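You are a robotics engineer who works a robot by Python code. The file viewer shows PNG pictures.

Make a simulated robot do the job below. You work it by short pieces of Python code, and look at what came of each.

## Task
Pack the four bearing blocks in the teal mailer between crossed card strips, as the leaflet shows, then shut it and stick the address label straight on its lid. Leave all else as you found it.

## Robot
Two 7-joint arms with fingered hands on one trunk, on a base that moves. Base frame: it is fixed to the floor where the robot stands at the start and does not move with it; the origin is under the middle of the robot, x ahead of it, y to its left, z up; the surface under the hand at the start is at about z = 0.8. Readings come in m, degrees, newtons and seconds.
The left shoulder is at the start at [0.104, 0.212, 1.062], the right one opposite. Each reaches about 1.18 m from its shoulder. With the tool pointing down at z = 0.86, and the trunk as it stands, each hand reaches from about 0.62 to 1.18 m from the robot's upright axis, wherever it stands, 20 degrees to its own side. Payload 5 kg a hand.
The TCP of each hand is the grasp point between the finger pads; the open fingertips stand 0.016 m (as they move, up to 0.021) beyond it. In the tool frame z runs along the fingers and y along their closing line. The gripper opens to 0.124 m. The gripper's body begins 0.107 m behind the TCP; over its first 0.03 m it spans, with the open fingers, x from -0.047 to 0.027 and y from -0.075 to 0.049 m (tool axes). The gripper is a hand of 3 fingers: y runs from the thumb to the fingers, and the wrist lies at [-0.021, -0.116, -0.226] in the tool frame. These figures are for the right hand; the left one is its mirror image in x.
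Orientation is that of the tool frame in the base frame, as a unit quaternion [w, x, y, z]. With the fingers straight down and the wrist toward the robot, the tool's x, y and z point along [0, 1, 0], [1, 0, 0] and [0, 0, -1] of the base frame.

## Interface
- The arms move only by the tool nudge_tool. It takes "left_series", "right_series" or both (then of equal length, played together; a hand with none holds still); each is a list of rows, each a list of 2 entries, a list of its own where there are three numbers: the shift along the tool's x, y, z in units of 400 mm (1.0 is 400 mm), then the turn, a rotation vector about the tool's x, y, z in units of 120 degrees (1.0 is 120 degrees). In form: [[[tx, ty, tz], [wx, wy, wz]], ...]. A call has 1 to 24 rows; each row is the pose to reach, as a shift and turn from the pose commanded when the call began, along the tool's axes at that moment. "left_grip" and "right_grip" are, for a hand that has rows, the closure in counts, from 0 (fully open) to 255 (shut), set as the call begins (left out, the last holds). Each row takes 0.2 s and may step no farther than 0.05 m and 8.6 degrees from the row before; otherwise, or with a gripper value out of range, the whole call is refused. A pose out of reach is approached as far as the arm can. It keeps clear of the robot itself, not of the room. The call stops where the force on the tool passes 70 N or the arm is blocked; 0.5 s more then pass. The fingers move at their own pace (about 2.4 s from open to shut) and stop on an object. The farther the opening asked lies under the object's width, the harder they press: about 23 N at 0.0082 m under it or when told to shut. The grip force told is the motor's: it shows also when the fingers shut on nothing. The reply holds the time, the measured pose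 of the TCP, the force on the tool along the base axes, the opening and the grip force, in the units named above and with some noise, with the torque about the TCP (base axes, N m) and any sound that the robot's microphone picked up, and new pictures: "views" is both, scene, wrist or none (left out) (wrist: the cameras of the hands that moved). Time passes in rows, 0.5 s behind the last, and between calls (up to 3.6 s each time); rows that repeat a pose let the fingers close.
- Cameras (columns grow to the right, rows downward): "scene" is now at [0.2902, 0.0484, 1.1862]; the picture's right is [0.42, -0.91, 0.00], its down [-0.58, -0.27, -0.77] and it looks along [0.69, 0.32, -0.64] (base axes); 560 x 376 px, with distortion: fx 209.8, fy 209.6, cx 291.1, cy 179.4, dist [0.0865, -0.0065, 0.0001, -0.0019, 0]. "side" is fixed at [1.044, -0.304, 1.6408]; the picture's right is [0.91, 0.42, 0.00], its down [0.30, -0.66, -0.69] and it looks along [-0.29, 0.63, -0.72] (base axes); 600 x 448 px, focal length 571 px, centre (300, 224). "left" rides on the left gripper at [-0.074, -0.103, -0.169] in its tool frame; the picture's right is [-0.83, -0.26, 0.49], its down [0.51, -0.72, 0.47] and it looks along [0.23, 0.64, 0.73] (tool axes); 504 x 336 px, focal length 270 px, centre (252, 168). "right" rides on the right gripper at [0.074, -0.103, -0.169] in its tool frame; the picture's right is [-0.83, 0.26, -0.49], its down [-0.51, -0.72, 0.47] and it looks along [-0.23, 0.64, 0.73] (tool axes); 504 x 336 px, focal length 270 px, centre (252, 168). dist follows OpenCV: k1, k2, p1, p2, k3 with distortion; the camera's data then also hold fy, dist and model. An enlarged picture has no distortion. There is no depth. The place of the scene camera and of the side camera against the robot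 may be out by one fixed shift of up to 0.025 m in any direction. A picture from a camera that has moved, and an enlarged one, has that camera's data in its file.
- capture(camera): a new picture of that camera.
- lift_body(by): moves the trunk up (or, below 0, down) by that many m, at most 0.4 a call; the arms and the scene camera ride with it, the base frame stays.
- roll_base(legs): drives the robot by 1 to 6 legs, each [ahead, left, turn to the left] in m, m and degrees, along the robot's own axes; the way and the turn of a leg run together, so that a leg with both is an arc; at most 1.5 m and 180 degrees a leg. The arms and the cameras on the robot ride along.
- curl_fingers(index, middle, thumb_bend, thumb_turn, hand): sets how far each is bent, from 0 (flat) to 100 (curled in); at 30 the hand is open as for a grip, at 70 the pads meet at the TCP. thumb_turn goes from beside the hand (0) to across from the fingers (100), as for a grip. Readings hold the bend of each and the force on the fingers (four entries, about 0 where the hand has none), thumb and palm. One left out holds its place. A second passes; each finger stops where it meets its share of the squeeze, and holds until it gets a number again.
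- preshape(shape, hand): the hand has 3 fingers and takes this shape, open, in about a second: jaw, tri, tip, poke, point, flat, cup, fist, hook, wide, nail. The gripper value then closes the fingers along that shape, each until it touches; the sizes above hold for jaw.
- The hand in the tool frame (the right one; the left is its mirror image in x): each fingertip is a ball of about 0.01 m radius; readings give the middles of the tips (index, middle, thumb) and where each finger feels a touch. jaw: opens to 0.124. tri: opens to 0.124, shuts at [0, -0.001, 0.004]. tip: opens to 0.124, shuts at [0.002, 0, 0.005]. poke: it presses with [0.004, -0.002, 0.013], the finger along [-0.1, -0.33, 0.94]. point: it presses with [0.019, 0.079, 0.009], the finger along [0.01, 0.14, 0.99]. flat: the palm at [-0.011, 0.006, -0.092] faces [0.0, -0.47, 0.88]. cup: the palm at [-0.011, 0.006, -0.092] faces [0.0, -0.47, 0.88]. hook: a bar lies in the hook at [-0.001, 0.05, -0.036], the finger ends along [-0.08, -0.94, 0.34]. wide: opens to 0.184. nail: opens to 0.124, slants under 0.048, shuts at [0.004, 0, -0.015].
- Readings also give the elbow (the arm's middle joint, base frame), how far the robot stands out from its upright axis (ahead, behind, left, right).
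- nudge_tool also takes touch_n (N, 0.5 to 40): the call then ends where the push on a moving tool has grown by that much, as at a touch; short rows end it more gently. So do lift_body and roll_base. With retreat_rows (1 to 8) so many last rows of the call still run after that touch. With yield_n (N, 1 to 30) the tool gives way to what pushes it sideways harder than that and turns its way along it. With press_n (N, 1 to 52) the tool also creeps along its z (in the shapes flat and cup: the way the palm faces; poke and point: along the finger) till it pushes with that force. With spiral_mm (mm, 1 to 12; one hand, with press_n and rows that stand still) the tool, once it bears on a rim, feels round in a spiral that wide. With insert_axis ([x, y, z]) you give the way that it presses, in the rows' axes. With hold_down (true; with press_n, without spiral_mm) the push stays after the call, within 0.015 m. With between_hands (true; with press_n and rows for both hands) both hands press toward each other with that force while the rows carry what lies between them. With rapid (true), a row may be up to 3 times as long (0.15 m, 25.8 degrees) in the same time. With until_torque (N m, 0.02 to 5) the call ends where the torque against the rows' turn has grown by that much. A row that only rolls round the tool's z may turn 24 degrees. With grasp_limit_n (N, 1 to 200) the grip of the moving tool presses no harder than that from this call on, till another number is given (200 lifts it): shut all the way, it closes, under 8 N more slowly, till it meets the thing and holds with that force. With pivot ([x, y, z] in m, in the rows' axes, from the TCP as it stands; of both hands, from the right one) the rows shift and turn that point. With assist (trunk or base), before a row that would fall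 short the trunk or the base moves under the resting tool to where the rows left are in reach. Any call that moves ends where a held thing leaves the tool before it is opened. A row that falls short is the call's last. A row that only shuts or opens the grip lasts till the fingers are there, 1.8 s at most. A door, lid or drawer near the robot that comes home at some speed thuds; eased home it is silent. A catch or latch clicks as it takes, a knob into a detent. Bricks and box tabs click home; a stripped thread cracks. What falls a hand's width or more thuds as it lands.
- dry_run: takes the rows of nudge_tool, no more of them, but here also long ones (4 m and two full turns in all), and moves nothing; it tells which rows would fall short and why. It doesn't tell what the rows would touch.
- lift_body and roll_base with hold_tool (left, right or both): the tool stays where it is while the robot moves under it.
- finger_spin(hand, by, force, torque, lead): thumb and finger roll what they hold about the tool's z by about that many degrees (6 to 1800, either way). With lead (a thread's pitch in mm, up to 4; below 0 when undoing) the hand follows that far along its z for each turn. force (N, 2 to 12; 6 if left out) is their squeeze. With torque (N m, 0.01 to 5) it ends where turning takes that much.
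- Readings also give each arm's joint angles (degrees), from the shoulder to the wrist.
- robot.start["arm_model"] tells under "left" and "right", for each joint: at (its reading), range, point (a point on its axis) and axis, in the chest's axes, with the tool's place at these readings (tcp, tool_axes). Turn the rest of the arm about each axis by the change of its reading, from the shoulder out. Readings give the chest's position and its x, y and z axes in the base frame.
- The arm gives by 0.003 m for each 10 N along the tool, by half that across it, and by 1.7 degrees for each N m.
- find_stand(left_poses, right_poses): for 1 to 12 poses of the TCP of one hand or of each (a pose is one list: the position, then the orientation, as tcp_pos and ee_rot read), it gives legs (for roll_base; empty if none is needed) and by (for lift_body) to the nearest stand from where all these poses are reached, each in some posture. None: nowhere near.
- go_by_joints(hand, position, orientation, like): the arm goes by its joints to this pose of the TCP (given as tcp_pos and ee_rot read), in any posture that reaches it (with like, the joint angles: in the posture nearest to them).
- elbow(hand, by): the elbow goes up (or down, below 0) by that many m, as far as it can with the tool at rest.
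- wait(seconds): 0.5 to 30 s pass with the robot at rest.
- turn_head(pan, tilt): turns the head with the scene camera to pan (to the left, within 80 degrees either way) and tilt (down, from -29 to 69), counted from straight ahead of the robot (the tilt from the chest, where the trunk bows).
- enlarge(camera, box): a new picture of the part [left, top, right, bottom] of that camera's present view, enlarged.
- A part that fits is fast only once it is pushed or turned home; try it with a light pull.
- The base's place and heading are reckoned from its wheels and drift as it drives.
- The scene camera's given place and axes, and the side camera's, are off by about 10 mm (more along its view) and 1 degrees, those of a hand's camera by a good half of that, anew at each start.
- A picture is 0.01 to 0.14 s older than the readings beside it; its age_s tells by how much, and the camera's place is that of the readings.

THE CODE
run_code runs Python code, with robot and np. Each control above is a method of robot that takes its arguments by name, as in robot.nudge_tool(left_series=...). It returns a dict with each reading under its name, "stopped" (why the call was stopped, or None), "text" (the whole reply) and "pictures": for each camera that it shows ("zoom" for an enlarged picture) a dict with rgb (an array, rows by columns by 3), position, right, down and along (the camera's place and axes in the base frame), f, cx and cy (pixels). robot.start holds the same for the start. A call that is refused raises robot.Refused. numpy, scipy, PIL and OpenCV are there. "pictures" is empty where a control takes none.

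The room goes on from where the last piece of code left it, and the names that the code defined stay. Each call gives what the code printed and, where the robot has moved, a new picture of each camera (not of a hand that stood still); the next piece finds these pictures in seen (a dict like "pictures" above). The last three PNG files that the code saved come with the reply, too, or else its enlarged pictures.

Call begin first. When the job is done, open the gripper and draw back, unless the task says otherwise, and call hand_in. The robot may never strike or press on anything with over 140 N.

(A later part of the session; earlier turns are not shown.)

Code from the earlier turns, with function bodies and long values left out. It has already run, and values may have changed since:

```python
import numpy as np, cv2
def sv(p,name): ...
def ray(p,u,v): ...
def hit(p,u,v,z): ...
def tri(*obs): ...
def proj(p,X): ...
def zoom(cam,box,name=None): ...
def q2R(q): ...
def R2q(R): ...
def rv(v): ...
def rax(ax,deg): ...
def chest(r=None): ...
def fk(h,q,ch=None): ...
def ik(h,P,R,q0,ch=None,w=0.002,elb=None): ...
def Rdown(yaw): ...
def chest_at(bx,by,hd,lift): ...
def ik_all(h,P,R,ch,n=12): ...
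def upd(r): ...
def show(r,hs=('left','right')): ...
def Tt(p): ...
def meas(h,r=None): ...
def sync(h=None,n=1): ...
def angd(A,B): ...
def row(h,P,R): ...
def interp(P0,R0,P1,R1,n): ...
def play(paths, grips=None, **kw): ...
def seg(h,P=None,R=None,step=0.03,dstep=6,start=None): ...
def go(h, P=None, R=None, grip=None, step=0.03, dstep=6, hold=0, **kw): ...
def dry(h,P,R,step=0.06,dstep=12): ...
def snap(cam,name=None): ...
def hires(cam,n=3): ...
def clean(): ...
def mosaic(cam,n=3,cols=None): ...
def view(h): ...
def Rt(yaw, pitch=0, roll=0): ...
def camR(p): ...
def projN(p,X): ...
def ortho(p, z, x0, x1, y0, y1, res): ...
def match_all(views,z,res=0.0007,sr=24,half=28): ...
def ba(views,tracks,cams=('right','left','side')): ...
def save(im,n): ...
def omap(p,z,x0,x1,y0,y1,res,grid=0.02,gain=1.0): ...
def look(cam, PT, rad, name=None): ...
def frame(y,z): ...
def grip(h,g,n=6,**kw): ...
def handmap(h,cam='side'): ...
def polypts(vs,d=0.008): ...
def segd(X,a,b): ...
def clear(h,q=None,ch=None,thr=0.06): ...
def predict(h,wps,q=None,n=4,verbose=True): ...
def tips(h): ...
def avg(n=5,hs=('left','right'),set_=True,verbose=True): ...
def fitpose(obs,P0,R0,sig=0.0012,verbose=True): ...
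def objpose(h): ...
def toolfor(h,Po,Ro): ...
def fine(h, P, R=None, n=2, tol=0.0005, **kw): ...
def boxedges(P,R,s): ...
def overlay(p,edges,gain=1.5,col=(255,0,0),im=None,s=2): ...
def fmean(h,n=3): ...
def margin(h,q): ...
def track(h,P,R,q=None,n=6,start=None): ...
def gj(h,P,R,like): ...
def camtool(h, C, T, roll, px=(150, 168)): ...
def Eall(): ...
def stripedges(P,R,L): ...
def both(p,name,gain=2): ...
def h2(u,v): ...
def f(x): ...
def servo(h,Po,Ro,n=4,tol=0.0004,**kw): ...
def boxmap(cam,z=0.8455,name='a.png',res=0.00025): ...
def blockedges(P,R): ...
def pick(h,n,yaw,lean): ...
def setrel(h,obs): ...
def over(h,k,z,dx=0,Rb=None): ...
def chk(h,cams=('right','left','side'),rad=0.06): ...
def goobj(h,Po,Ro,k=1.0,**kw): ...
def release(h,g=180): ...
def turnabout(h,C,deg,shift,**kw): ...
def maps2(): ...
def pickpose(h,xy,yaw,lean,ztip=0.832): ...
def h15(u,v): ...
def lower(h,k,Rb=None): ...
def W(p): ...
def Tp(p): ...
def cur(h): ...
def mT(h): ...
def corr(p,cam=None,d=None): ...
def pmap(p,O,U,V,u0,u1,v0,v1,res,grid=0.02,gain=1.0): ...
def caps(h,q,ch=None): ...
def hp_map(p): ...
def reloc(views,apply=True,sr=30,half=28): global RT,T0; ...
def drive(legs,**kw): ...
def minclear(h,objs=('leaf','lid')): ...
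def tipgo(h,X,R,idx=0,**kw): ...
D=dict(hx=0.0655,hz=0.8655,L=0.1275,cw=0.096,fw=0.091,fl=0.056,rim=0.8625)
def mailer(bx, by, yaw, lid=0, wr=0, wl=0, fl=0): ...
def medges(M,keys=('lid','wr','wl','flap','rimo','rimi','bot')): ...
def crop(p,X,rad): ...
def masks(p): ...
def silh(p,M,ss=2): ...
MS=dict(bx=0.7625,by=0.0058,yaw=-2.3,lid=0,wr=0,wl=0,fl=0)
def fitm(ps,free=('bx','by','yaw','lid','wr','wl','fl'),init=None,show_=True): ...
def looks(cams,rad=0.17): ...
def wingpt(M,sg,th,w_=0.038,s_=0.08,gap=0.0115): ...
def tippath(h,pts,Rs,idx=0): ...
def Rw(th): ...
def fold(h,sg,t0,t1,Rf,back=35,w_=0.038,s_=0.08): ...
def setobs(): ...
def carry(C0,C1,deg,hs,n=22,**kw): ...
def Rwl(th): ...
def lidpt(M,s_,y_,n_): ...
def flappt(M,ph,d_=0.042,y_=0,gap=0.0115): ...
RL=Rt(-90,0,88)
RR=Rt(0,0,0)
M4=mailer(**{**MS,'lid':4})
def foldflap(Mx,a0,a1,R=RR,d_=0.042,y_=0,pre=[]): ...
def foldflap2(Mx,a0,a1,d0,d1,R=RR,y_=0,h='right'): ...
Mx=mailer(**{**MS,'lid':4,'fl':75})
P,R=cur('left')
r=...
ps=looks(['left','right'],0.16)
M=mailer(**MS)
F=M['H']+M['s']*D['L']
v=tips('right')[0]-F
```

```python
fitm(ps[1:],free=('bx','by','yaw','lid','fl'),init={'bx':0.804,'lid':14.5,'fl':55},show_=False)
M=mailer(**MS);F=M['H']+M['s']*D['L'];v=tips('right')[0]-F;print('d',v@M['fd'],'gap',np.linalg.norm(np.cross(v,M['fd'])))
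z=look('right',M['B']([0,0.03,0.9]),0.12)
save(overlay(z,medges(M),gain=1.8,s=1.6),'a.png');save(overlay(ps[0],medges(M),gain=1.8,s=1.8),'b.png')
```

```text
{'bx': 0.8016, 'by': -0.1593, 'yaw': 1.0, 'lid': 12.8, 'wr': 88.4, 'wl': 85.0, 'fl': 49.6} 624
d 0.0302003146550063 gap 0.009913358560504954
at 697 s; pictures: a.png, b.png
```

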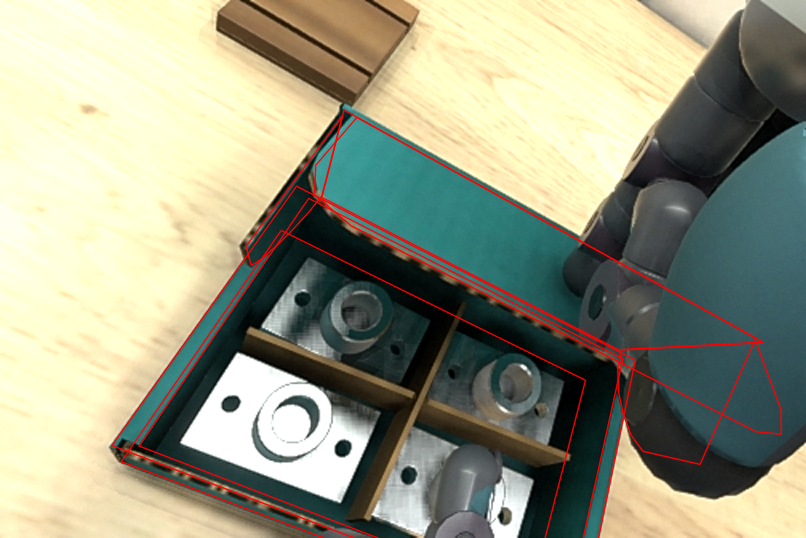

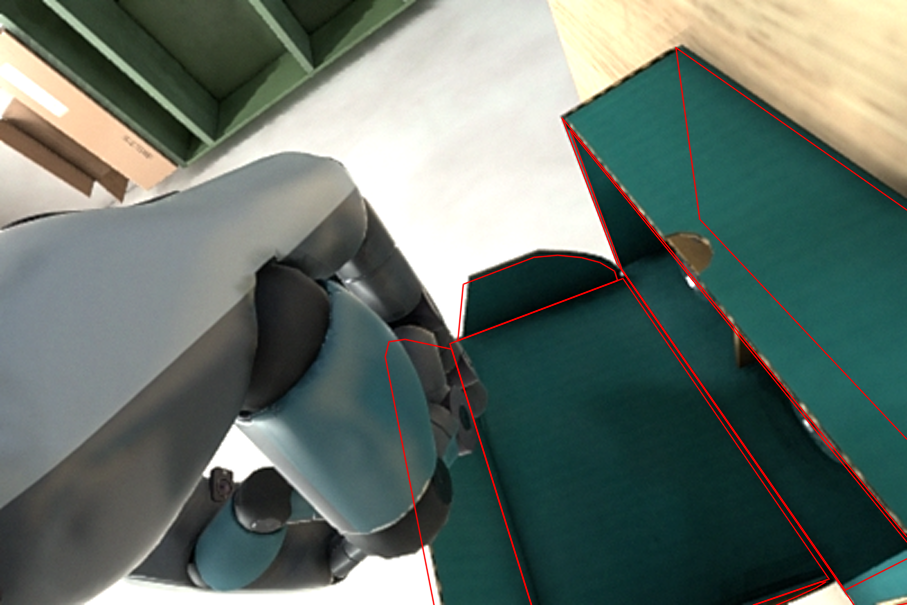

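```python
MS.update(bx=0.802,lid=14,fl=53)
r=go('left',np.array([0.69,-0.12,0.96]),RL,step=0.03);print(clear('left'))
def flappath(l0,l1,a0,a1,d0,d1,p0,p1,h='right'):
    n=max(2,int(abs(a1-a0)/3.5)+1);us=list(np.linspace(0,1,n))[1:]+[1]*3
    pts=[flappt(mailer(**{**MS,'lid':l0+(l1-l0)*u}),a0+(a1-a0)*u,d0+(d1-d0)*u) for u in us];Rs=[Rt(0,p0+(p1-p0)*u,0) for u in us]
    r=play({h:tippath(h,pts,Rs)})
    print(a1,'R',Tt(r[h+'_mean force']).round(1),r[h+'_finger forces'],tips(h)[0]-pts[-1]);return r
print(tips('right')[0],flappt(mailer(**MS),53,0.029))
r=flappath(14,10,53,70,0.029,0.028,0,-8)
r=flappath(10,8,70,86,0.028,0.027,-8,-16)
ps=looks(['left','right'],0.16)
fitm(ps,free=('bx','by','yaw','lid','fl'),init={'lid':9,'fl':82})
M=mailer(**MS);F=M['H']+M['s']*D['L'];v=tips('right')[0]-F;print('d',v@M['fd'],'gap',np.linalg.norm(np.cross(v,M['fd'])))
```

```text
[]
[ 0.8172 -0.1617  1.0137] [ 0.8149 -0.1591  1.0126]
70 R [-0.7 -0.   5.5] [4.6, 0.0, 0.0, 0.0, 0.0, 0.0] [-0.002   0.0001  0.0021]
86 R [-0.  -0.5  5.1] [3.7, 0.0, 0.0, 0.1, 0.0, 0.0] [ 0.0024 -0.0015  0.0025]
{'bx': 0.7986, 'by': -0.1595, 'yaw': 2.0, 'lid': 16.1, 'wr': 88.4, 'wl': 85.0, 'fl': 45.3} 2649
d 0.011247627835730347 gap 0.012100224598700039
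at 701 s; pictures: scene, right, left, side, a.png
```

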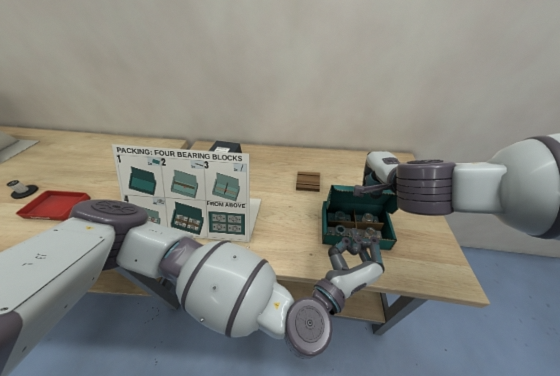

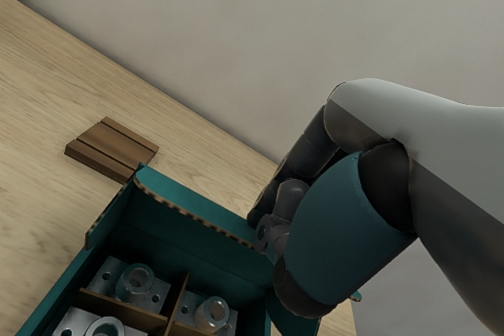

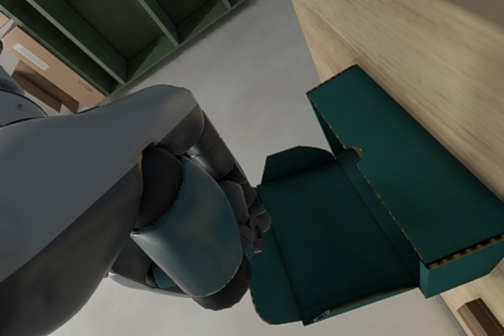

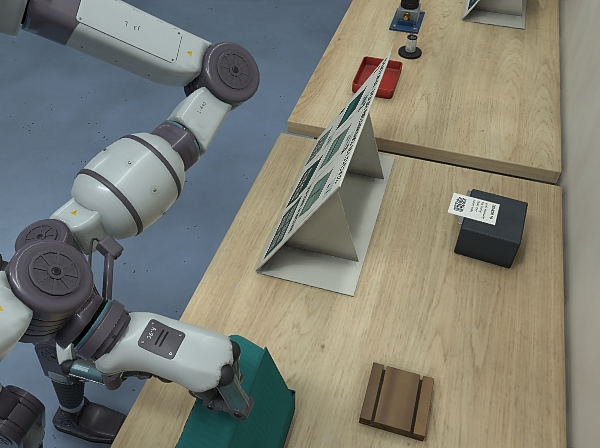

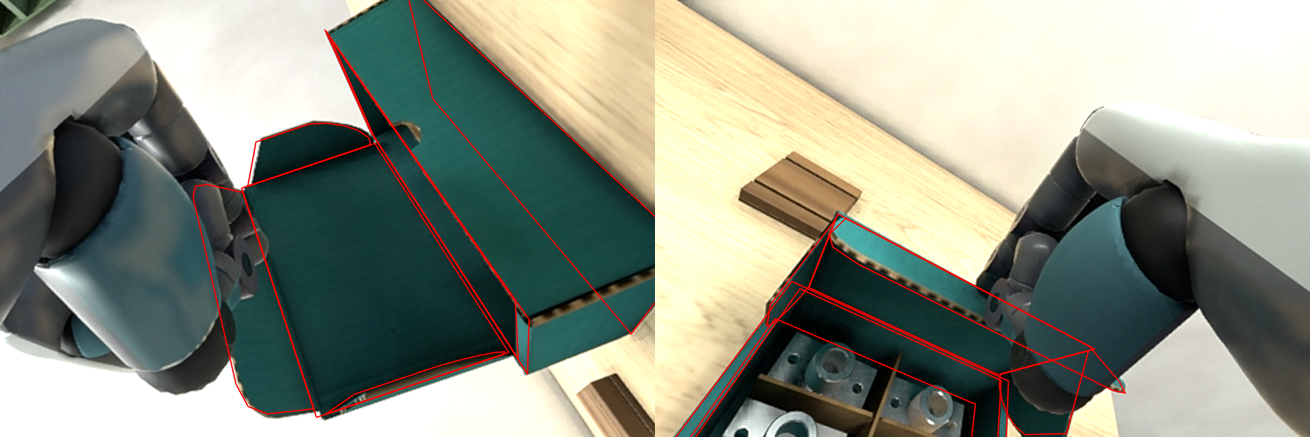

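```python
P,R=cur('right')
r=go('right',P+[0.012,0,0.02],R,step=0.008);r=go('right',P+[0.05,0,0.075],RR,step=0.02,hold=1)
ps=looks(['left','right'],0.16)
fitm(ps,free=('bx','by','yaw','lid','fl'),init={'lid':6,'fl':25,'bx':0.801,'yaw':1})
```

```text
{'bx': 0.7998, 'by': -0.1596, 'yaw': 1.8, 'lid': 3.0, 'wr': 88.4, 'wl': 85.0, 'fl': 36.0} 1557
at 704 s; pictures: scene, right, side, a.png
```

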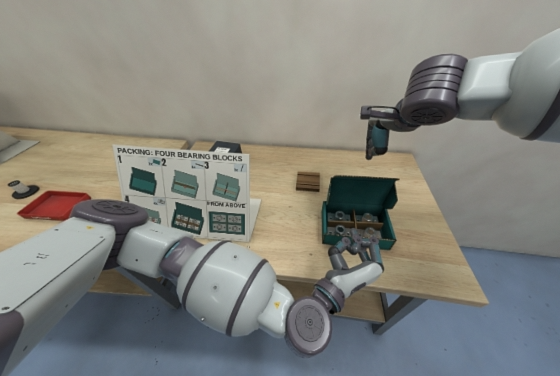

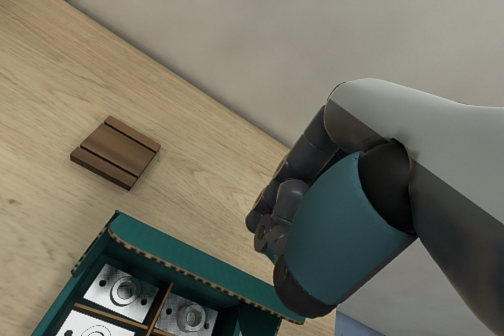

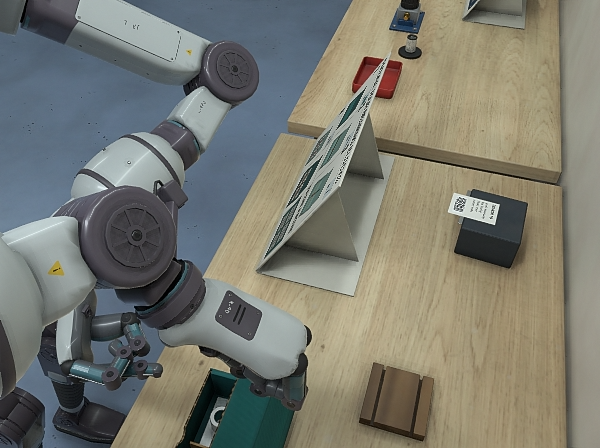

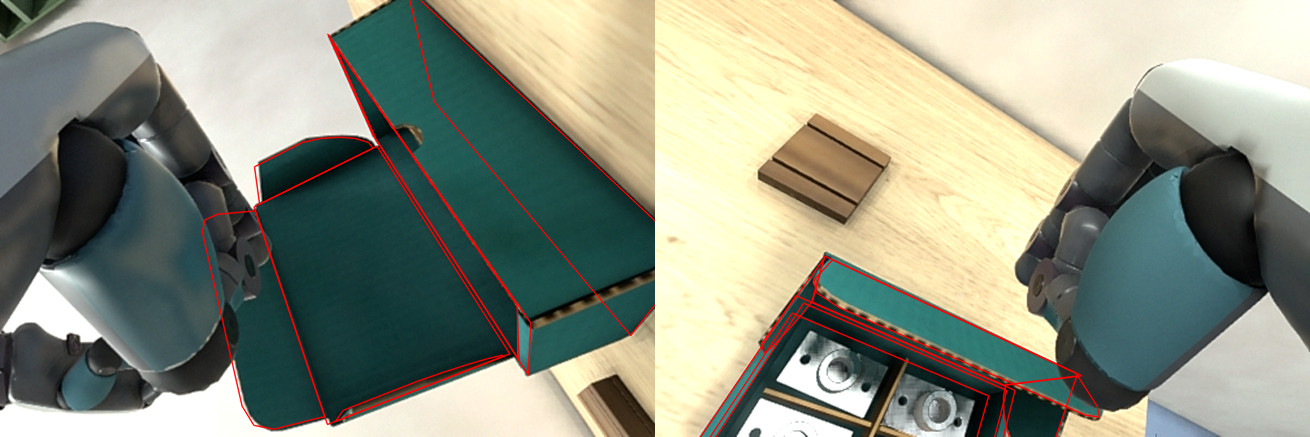

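```python
MS.update(bx=0.8005)
Ms=mailer(**{**MS,'lid':2});Mf=mailer(**{**MS,'lid':4})
RL=Rt(-90,0,88)
XL=lidpt(Ms,0.104,0.0,0.0115)
r=tipgo('left',XL-[0.07,0,0],RL);r=tipgo('left',XL-[0.01,0,0],RL,step=0.02);r=tipgo('left',XL,RL,step=0.005,hold=2);print(tips('left')[0]-XL,Tt(r['left_mean force']),r['left_finger forces'])
X=flappt(Mf,30,0.046,gap=0.02)
r=tipgo('right',X+[0,0,0.02],RR);r=tipgo('right',X,RR,hold=2);print(tips('right')[0]-X,Tt(r['right_mean force']),r['right_finger forces'])
def both(a0,a1,d0,d1,p0,p1,s0,s1):
    n=max(2,int(abs(a1-a0)/3.5)+1);us=list(np.linspace(0,1,n))+[1]*3
    pts=[flappt(Mf,a0+(a1-a0)*u,d0+(d1-d0)*u) for u in us];Rs=[Rt(0,p0+(p1-p0)*u,0) for u in us]
    pl=[lidpt(Ms,s0+(s1-s0)*u,0,0.0115) for u in us]
    r=play({'right':tippath('right',pts,Rs),'left':tippath('left',pl,[RL]*len(pl))})
    print(a1,'R',Tt(r['right_mean force']).round(1),r['right_finger forces'],'L',Tt(r['left_mean force']).round(1),r['left_finger forces'],tips('right')[0]-pts[-1]);return r
r=both(33,58,0.046,0.044,0,0,0.104,0.098)
r=both(58,78,0.044,0.042,0,-5,0.098,0.085)
ps=looks(['left','right'],0.16)
fitm(ps,free=('bx','by','yaw','lid','fl'),init={'lid':5,'fl':72})
M=mailer(**MS);F=M['H']+M['s']*D['L'];v=tips('right')[0]-F;print('d',v@M['fd'],'gap',np.linalg.norm(np.cross(v,M['fd'])))
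```

```text
[-0.     -0.0008  0.0011] [-0.2195 -0.6876  0.21  ] [0.0, 0.1, 0.0, 0.0, 0.0, 0.0]
[ 0.0007 -0.0003 -0.001 ] [-0.0472  0.3388 -0.42  ] [0.0, 0.0, 0.0, 0.0, 0.0, 0.1]
58 R [ 2.8 -0.1  2. ] [3.4, 0.1, 0.0, 0.0, 0.0, 0.1] L [-4.7 -0.4  1.5] [3.8, 0.0, 0.1, 0.0, 0.0, 0.0] [-0.0013 -0.0028  0.0019]
78 R [ 0.2 -1.2  5.3] [5.2, 0.0, 0.1, 0.1, 0.0, 0.0] L [-2.3 -0.6  0.1] [2.3, 0.1, 0.0, 0.0, 0.0, 0.0] [-0.0011  0.0019  0.0016]
{'bx': 0.8033, 'by': -0.1597, 'yaw': 2.5, 'lid': 6.6, 'wr': 88.4, 'wl': 85.0, 'fl': 75.3} 1033
d 0.04043695462886707 gap 0.013937329294219782
at 714 s; pictures: scene, right, left, side, a.png
```

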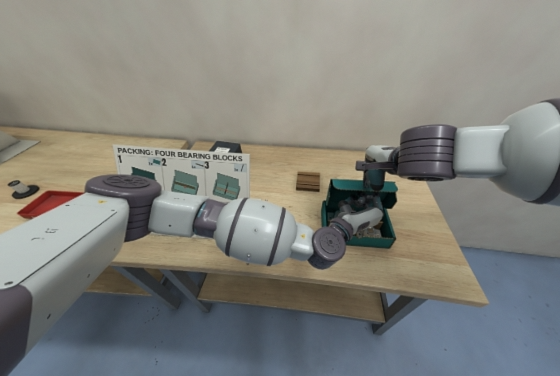

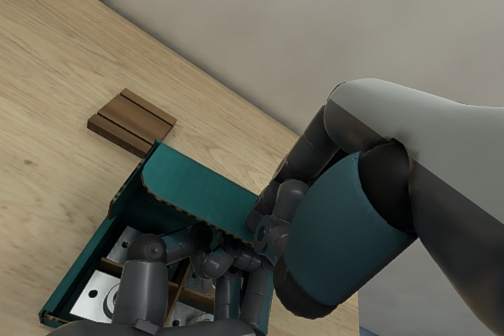

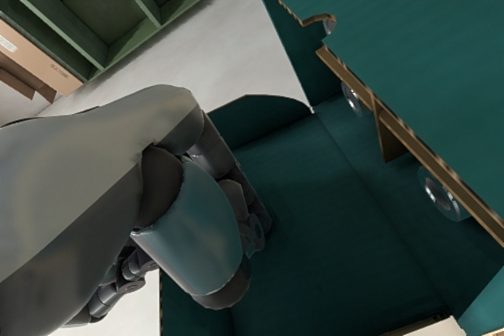

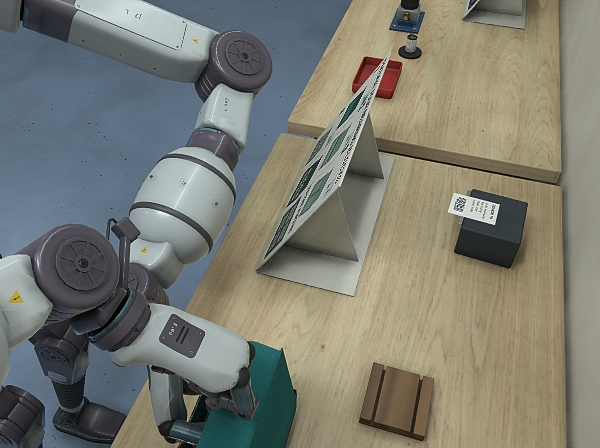

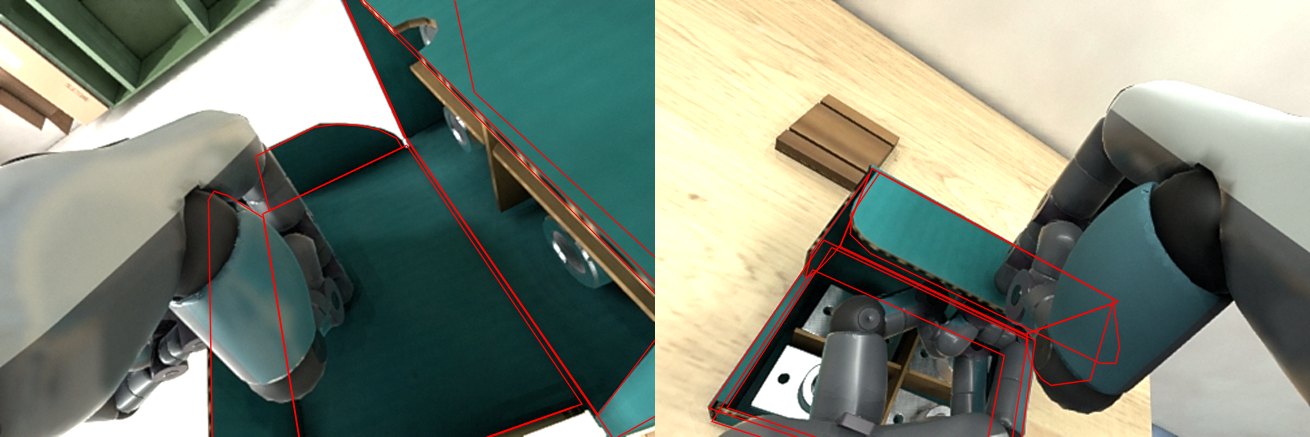

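```python
r=both(78,92,0.042,0.041,-5,-10,0.085,0.072)
r=both(92,107,0.041,0.040,-10,-15,0.072,0.068)
ps=looks(['left','right'],0.16)
fitm(ps,free=('bx','by','yaw','lid','fl'),init={'lid':5,'fl':102})
M=mailer(**MS);F=M['H']+M['s']*D['L'];v=tips('right')[0]-F;print('d',v@M['fd'],'gap',np.linalg.norm(np.cross(v,M['fd'])))
```

```text
92 R [-0.   0.5  4.8] [4.7, 0.0, 0.1, 0.0, 0.0, 0.1] L [-2.4  0.5  0.2] [2.1, 0.1, 0.0, 0.1, 0.1, 0.1] [-0.0009 -0.0014  0.0016]
107 R [-0.7 -0.7  4.3] [3.2, 0.1, 0.0, 0.0, 0.1, 0.0] L [-1.  -0.  -0.3] [1.1, 0.1, 0.0, 0.0, 0.1, 0.0] [-0.002  -0.0005  0.001 ]
{'bx': 0.8011, 'by': -0.1594, 'yaw': 3.1, 'lid': 6.6, 'wr': 88.4, 'wl': 85.0, 'fl': 107.1} 1831
d 0.03596869771838358 gap 0.013603987545524892
at 719 s; pictures: scene, right, left, side, a.png
```

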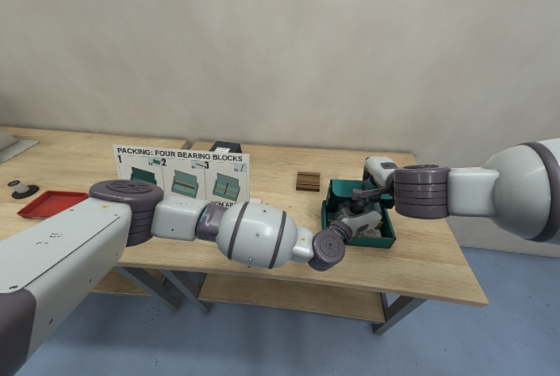

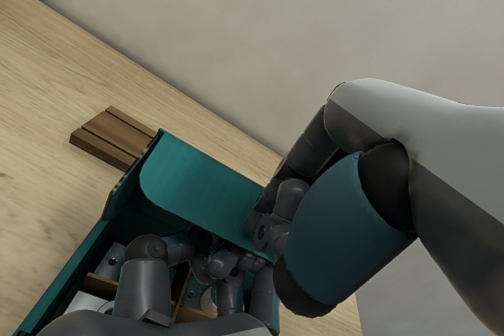

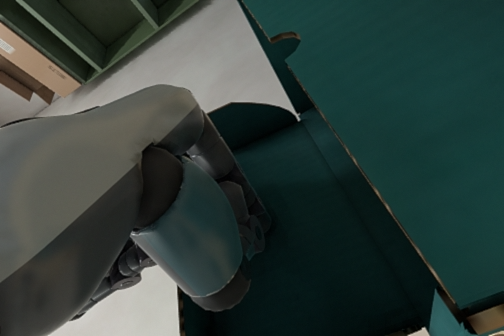

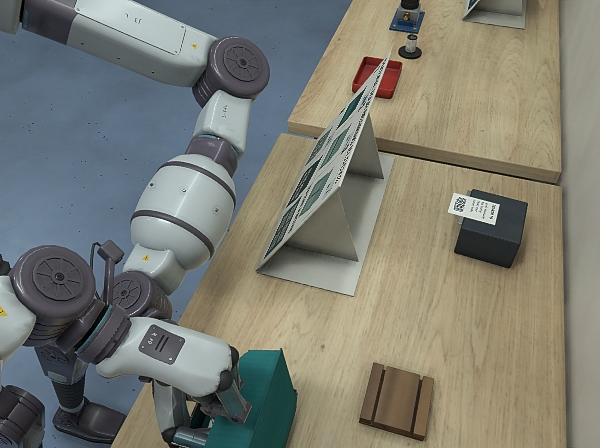

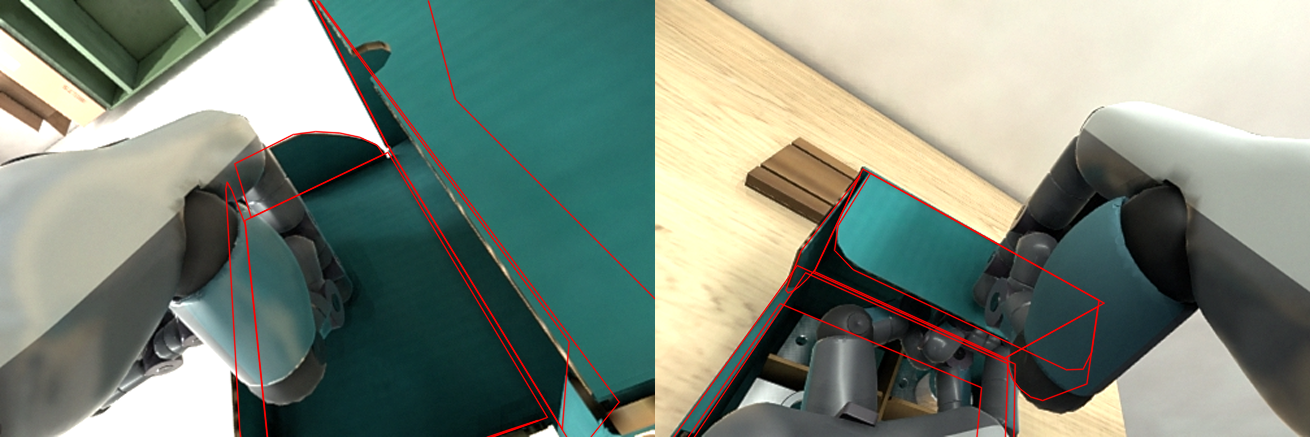

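```python
us=np.linspace(0,1,10)[1:]
pts=[flappt(Mf,107-55*u,0.040+0.004*u,gap=0.0115+0.008*u) for u in us];Rs=[Rt(0,-15+15*u,0) for u in us]
r=play({'right':tippath('right',pts,Rs)});print(r['right_finger forces'])
P,R=cur('right');r=go('right',P+[0.03,0,0.05],RR)
P,R=cur('left');r=go('left',P+[-0.05,0,0.005],R,step=0.02);r=go('left',np.array([0.68,-0.13,0.97]),R,hold=1)
ps=looks(['left','right'],0.16)
fitm(ps,free=('bx','by','yaw','lid','fl','wr','wl'),init={'lid':3,'fl':70})
```

```text
[0.0, 0.0, 0.0, 0.1, 0.0, 0.1]
{'bx': 0.8056, 'by': -0.1592, 'yaw': 2.5, 'lid': 1.6, 'wr': 88.9, 'wl': 86.4, 'fl': 72.8} 2265
at 725 s; pictures: scene, right, left, side, a.png
```

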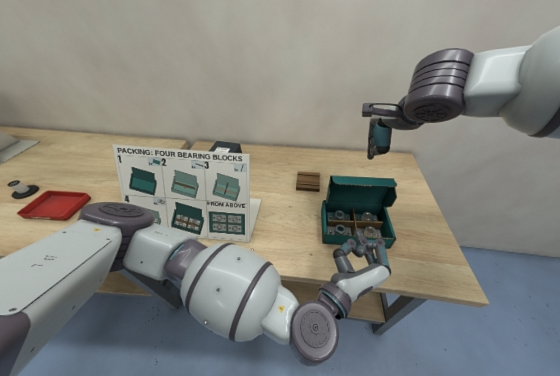

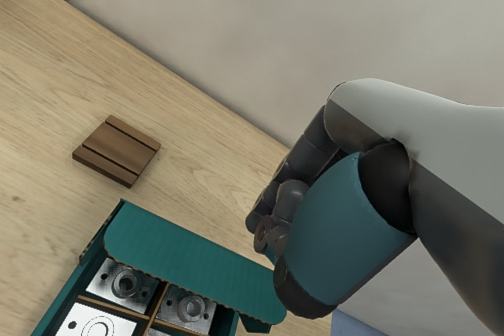

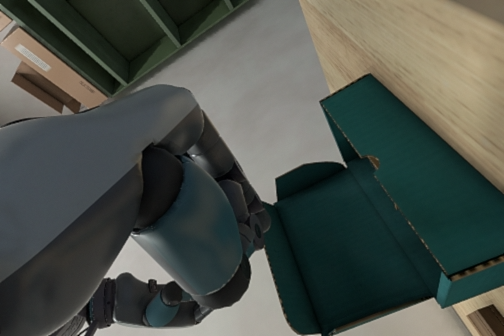

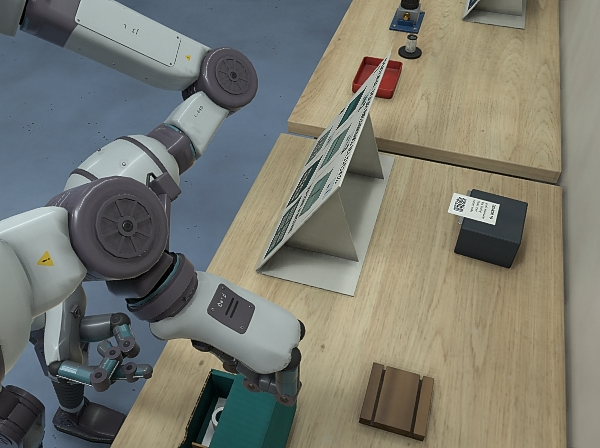

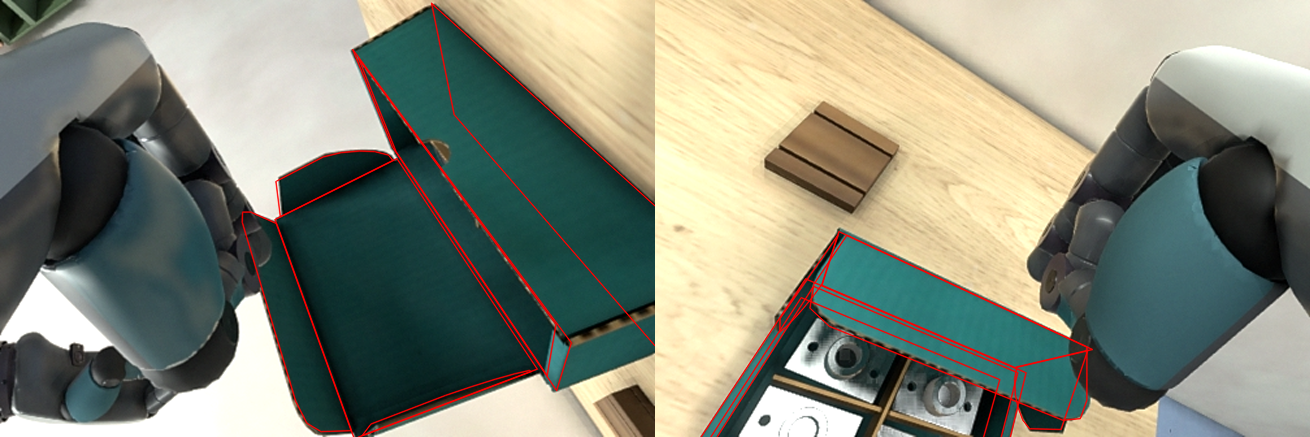

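```python
setobs()
RA=Rt(90,0,0)
q=predict('right',[(np.array([0.87,-0.14,1.12]),Rt(45,0,0)),(np.array([0.83,-0.10,1.075]),RA),(np.array([0.90,-0.18,1.05]),RA),(np.array([0.885,-0.18,0.98]),RA),(np.array([0.78,-0.18,0.92]),RA)],n=6)
r=go('right',np.array([0.87,-0.14,1.12]),Rt(45,0,0));r=go('right',np.array([0.83,-0.10,1.075]),RA,hold=1);show(r,['right'])
M=mailer(**MS)
z=look('right',M['B']([0,0,0.86]),0.125)
save(overlay(z,medges(M),gain=1.5,s=1.8),'a.png')
```

```text
[ 0.87 -0.14  1.12] err 0.000 0.0 [ 127.   54. -110.  111.   90.  -46.   14.] elb [ 0.52 -0.58  1.4 ] []
[ 0.83  -0.1    1.075] err 0.000 0.0 [114.  50. -99. 104. 118. -56. -45.] elb [ 0.56 -0.55  1.34] []
[ 0.9  -0.18  1.05] err 0.000 0.0 [110.  50. -98.  90. 123. -62. -60.] elb [ 0.56 -0.55  1.32] []
[ 0.885 -0.18   0.98 ] err 0.000 0.0 [105.  51. -99.  91. 121. -57. -62.] elb [ 0.56 -0.55  1.3 ] [(0.037, 'thumb', 'lid')]
[ 0.78 -0.18  0.92] err 0.000 0.0 [ 102.   58. -104.  107.  113.  -47.  -56.] elb [ 0.5  -0.6   1.28] [(-0.017, 'thumb', 'lid'), (-0.005, 'palm', 'lid'), (0.053, 'wrist', 'lid')]
stopped: None t 729.4
right pos [0.833, 0.0055, 1.0752] F [0.0, 0.2, 0.6] T [-0.01, 0.0, -0.02] w 0.0 gf 0.1 ff [0.0, 0.0, 0.1, 0.0, 0.1, 0.0] q [115.0, 50.0, -101.0, 104.0, 119.0, -55.0, -46.0] elb [0.6287, -0.4718, 1.3536]
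at 729 s; pictures: scene, right, side, a.png
```

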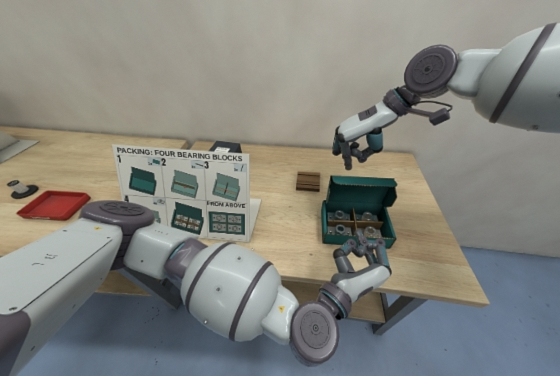

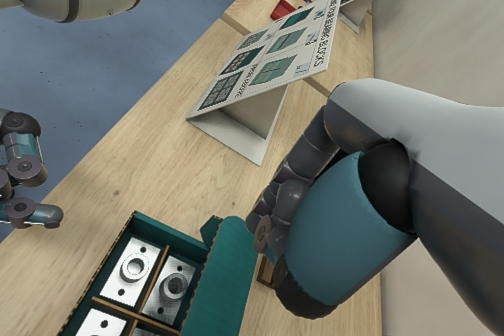

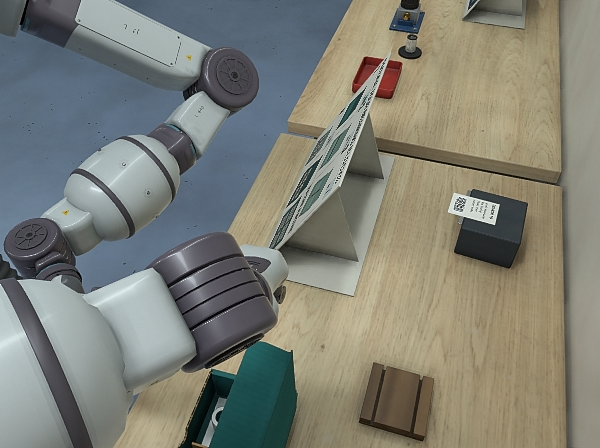

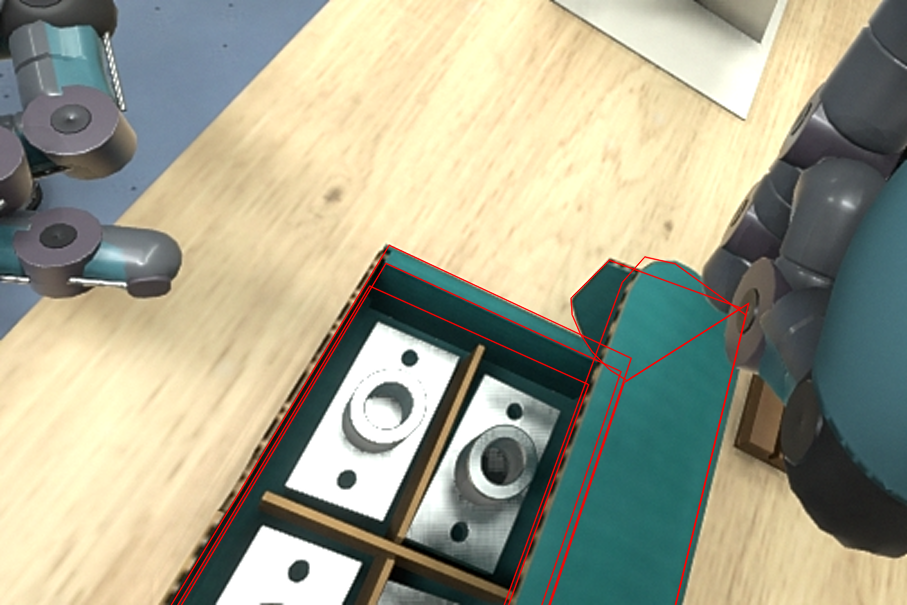

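```python
r=go('right',np.array([0.85,-0.215,1.075]),RA,hold=1)
z=look('right',M['B']([0,0,0.85]),0.125)
fitm([z],free=('bx','by','yaw','lid','fl'),show_=False);M=mailer(**MS)
def inner(zz): return [(M['B']([a,b,zz]),M['B']([c,d,zz])) for a,b,c,d in ((-.0636,.1014,.0636,.1014),(.0636,.1014,.0636,-.1014),(.0636,-.1014,-.0636,-.1014),(-.0636,-.1014,-.0636,.1014))]
im=overlay(z,medges(M),gain=1.5,s=1.8);save(im,'a.png')
Rb=rax([0,0,1],MS['yaw'])
save(pmap(z,M['B']([0,0,0.845]),Rb[:,1],Rb[:,0],0.12,-0.12,0.08,-0.08,0.00025,0.01,1.5),'b.png')
```

```text
{'bx': 0.8055, 'by': -0.1599, 'yaw': 1.7, 'lid': 1.2, 'wr': 88.9, 'wl': 86.4, 'fl': 69.7} 183
at 731 s; pictures: scene, right, side, a.png, b.png
```

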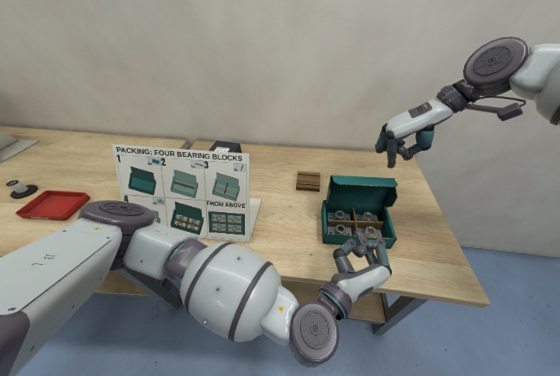

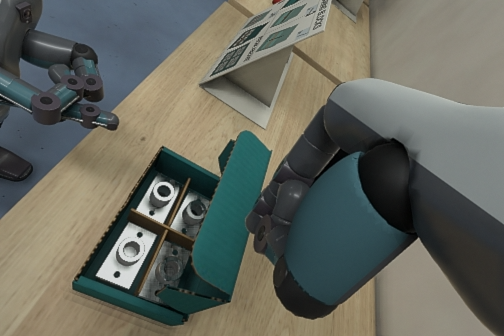

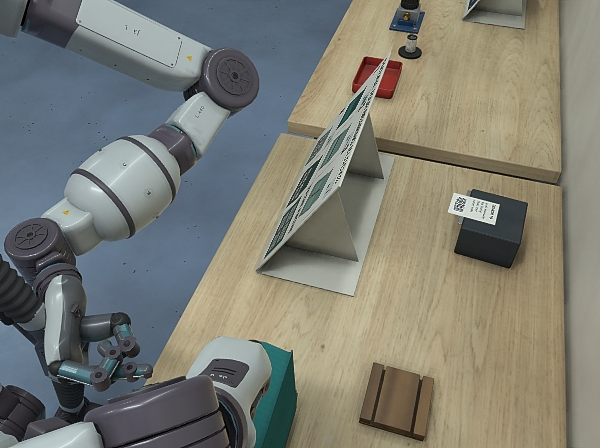

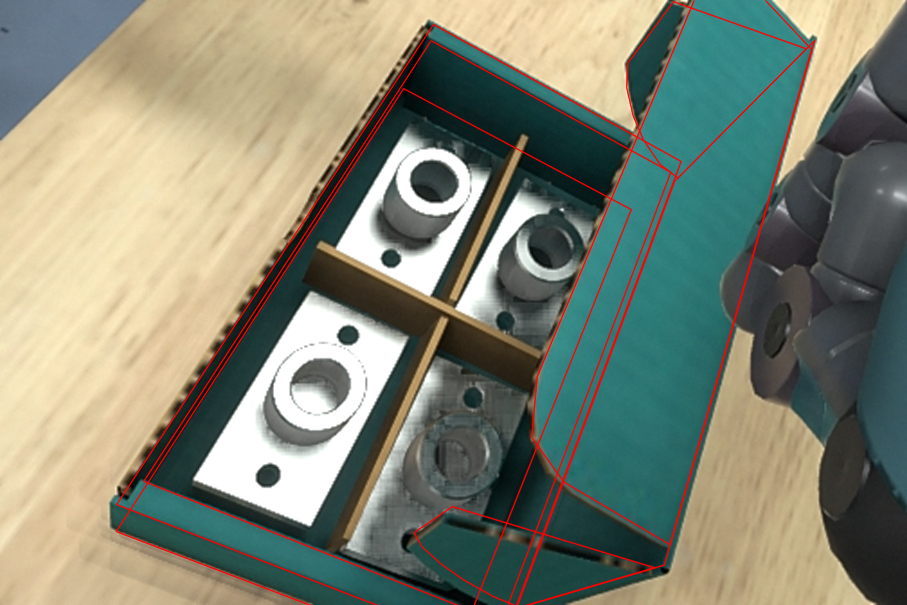

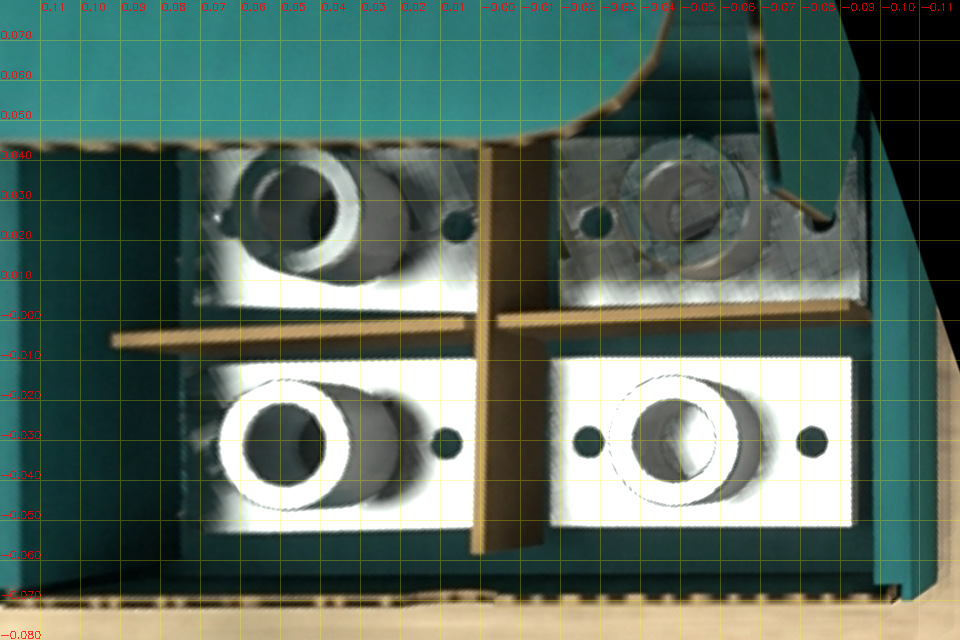

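```python
MS.update(bx=0.8053,by=-0.1596,yaw=2.0,fl=71)
def Apt(th,s_=None,gap=0.0115,y_=-0.025):
    s_=0.116-0.01*np.radians(th) if s_ is None else s_
    return lidpt(mailer(**{**MS,'lid':th}),s_,y_,-gap)
X=Apt(0,gap=0.022);print(X)
r=tipgo('right',np.array([X[0],X[1],1.07]),RA);r=tipgo('right',X,RA,step=0.02,hold=2);print(tips('right')[0]-X,Tt(r['right_mean force']),r['right_finger forces'])
def closeto(t0,t1,dt=3):
    ths=list(np.linspace(t0,t1,max(2,int(abs(t1-t0)/dt)+1)))+[t1]*3
    pts=[Apt(t) for t in ths];r=play({'right':tippath('right',pts,[RA]*len(pts))})
    print(t1,'R',Tt(r['right_mean force']).round(1),r['right_finger forces'],tips('right')[0]-pts[-1]);return r
r=closeto(-3,22);r=closeto(22,38);r=closeto(38,50)
ps=looks(['left','right'],0.16)
fitm(ps,free=('bx','by','yaw','lid','fl'),init={'lid':50})
```

```text
[ 0.8944 -0.1815  0.9815]
[-0.0002 -0.001   0.0006] [ 0.2395 -0.3333 -0.57  ] [0.0, 0.1, 0.1, 0.0, 0.0, 0.0]
22 R [1.4 0.3 1. ] [1.9, 0.1, 0.0, 0.0, 0.0, 0.0] [-0.0012 -0.0002 -0.0017]
38 R [ 1.6 -0.8  1.5] [2.0, 0.1, 0.0, 0.1, 0.0, 0.0] [0.0015 0.0014 0.0007]
50 R [0.5 0.3 1.6] [1.6, 0.0, 0.1, 0.0, 0.1, 0.0] [-0.0005  0.0006 -0.001 ]
{'bx': 0.8033, 'by': -0.1599, 'yaw': 1.8, 'lid': 50.9, 'wr': 88.9, 'wl': 86.4, 'fl': 66.8} 1165
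at 740 s; pictures: scene, right, side, a.png
```

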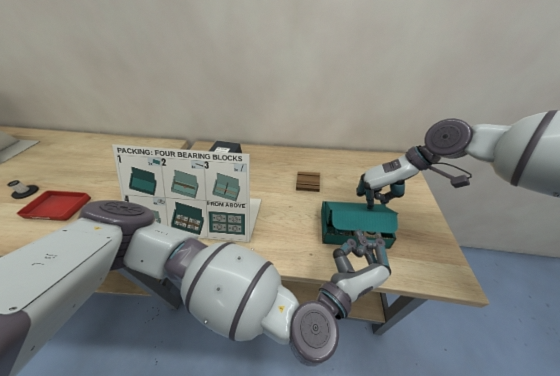

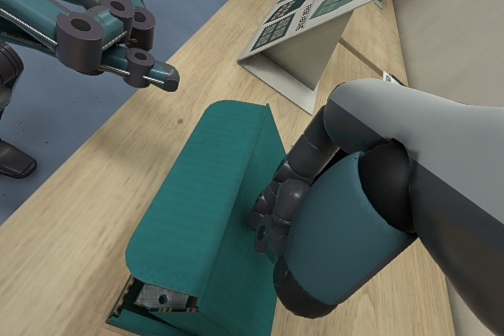

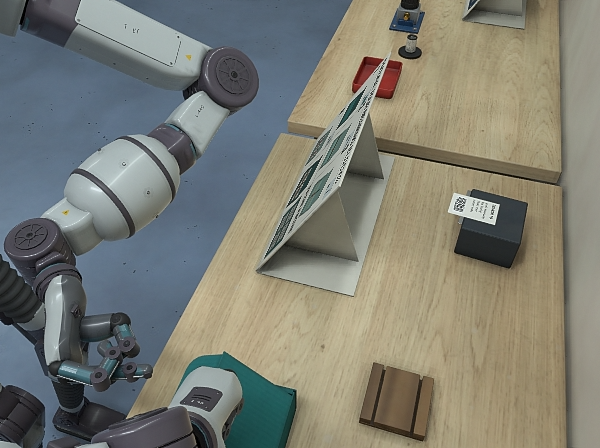

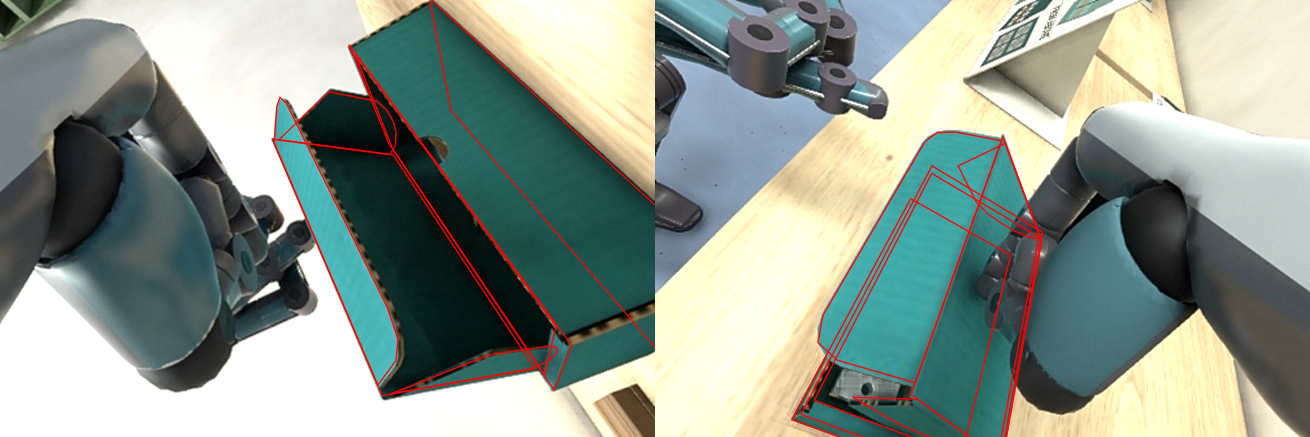

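```python
MS.update(bx=0.804,yaw=1.9)
setobs()
RB=Rt(-90,0,70)
def Bpt(th,ph,d_=0.04,gap=0.0115,y_=0.0): return flappt(mailer(**{**MS,'lid':th}),ph,d_,y_,gap)
X=Bpt(51,67,0.044,0.022);print(X,Bpt(55,100),Bpt(72,107))
predict('left',[(X+[-0.03,0,0.01],RB),(X,RB),(Bpt(72,107)-[0.005,0,0],RB)])
r=tipgo('left',X+[-0.03,0,0.01],RB);r=tipgo('left',X,RB,step=0.015,hold=2);print(tips('left')[0]-X,Tt(r['left_mean force']),r['left_finger forces'])
def AB(t0,t1,a0,a1,d0,d1,n=None):
    n=n or max(3,int(max(abs(a1-a0)/3,abs(t1-t0)/1.5))+1);us=list(np.linspace(0,1,n))+[1]*3
    pa=[Apt(t0+(t1-t0)*u) for u in us];pb=[Bpt(t0+(t1-t0)*u,a0+(a1-a0)*u,d0+(d1-d0)*u) for u in us]
    r=play({'right':tippath('right',pa,[RA]*len(pa)),'left':tippath('left',pb,[RB]*len(pb))})
    print(t1,a1,'A',Tt(r['right_mean force']).round(1),r['right_finger forces'],'B',Tt(r['left_mean force']).round(1),r['left_finger forces'],tips('right')[0]-pa[-1],tips('left')[0]-pb[-1]);return r
r=AB(50,53,62,85,0.044,0.042)
r=AB(53,56,85,100,0.042,0.041)
ps=looks(['left','right'],0.15)
fitm(ps,free=('bx','by','yaw','lid','fl'),init={'lid':56,'fl':98})
M=mailer(**MS);F=M['H']+M['s']*D['L'];v=tips('left')[0]-F;print('d',v@M['fd'],'gap',np.linalg.norm(np.cross(v-M['y']*(v@M['y']),M['fd'])))
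```

```text
[ 0.7209 -0.1627  0.9455] [ 0.7373 -0.1621  0.9081] [ 0.7355 -0.1622  0.8656]
[ 0.691 -0.163  0.955] err 0.000 0.0 [  77.   24. -103.  130.  -22.  -71.    7.] elb [0.6  0.38 1.07] []
[ 0.721 -0.163  0.945] err 0.000 0.0 [  78.   25. -102.  126.  -21.  -67.    8.] elb [0.6  0.39 1.08] []
[ 0.73  -0.162  0.866] err 0.000 0.0 [  73.   25. -105.  118.  -30.  -61.   13.] elb [0.58 0.38 1.05] [(0.038, 'thumb', 'lid'), (0.055, 'palm', 'lid')]
[0.0002 0.0011 0.0001] [ 0.0769  0.3632 -0.21  ] [0.0, 0.0, 0.1, 0.0, 0.0, 0.0]
53 85 A [0.  0.1 0.1] [0.1, 0.0, 0.0, 0.0, 0.1, 0.0] B [-1.7  0.1  2.2] [2.3, 0.0, 0.0, 0.0, 0.0, 0.0] [ 0.0008 -0.0012  0.0021] [0.0003 0.0006 0.0019]
56 100 A [-0.1  0.2  0.1] [0.0, 0.0, 0.1, 0.0, 0.0, 0.1] B [-2.7  0.   2. ] [3.4, 0.0, 0.0, 0.0, 0.0, 0.1] [-0.     -0.0012 -0.0009] [-0.0026  0.0005 -0.0014]
{'bx': 0.8043, 'by': -0.1581, 'yaw': 1.9, 'lid': 59.4, 'wr': 88.9, 'wl': 86.4, 'fl': 96.2} 999
d 0.03598246415113817 gap 0.01227920984051475
at 747 s; pictures: scene, right, left, side, a.png
```

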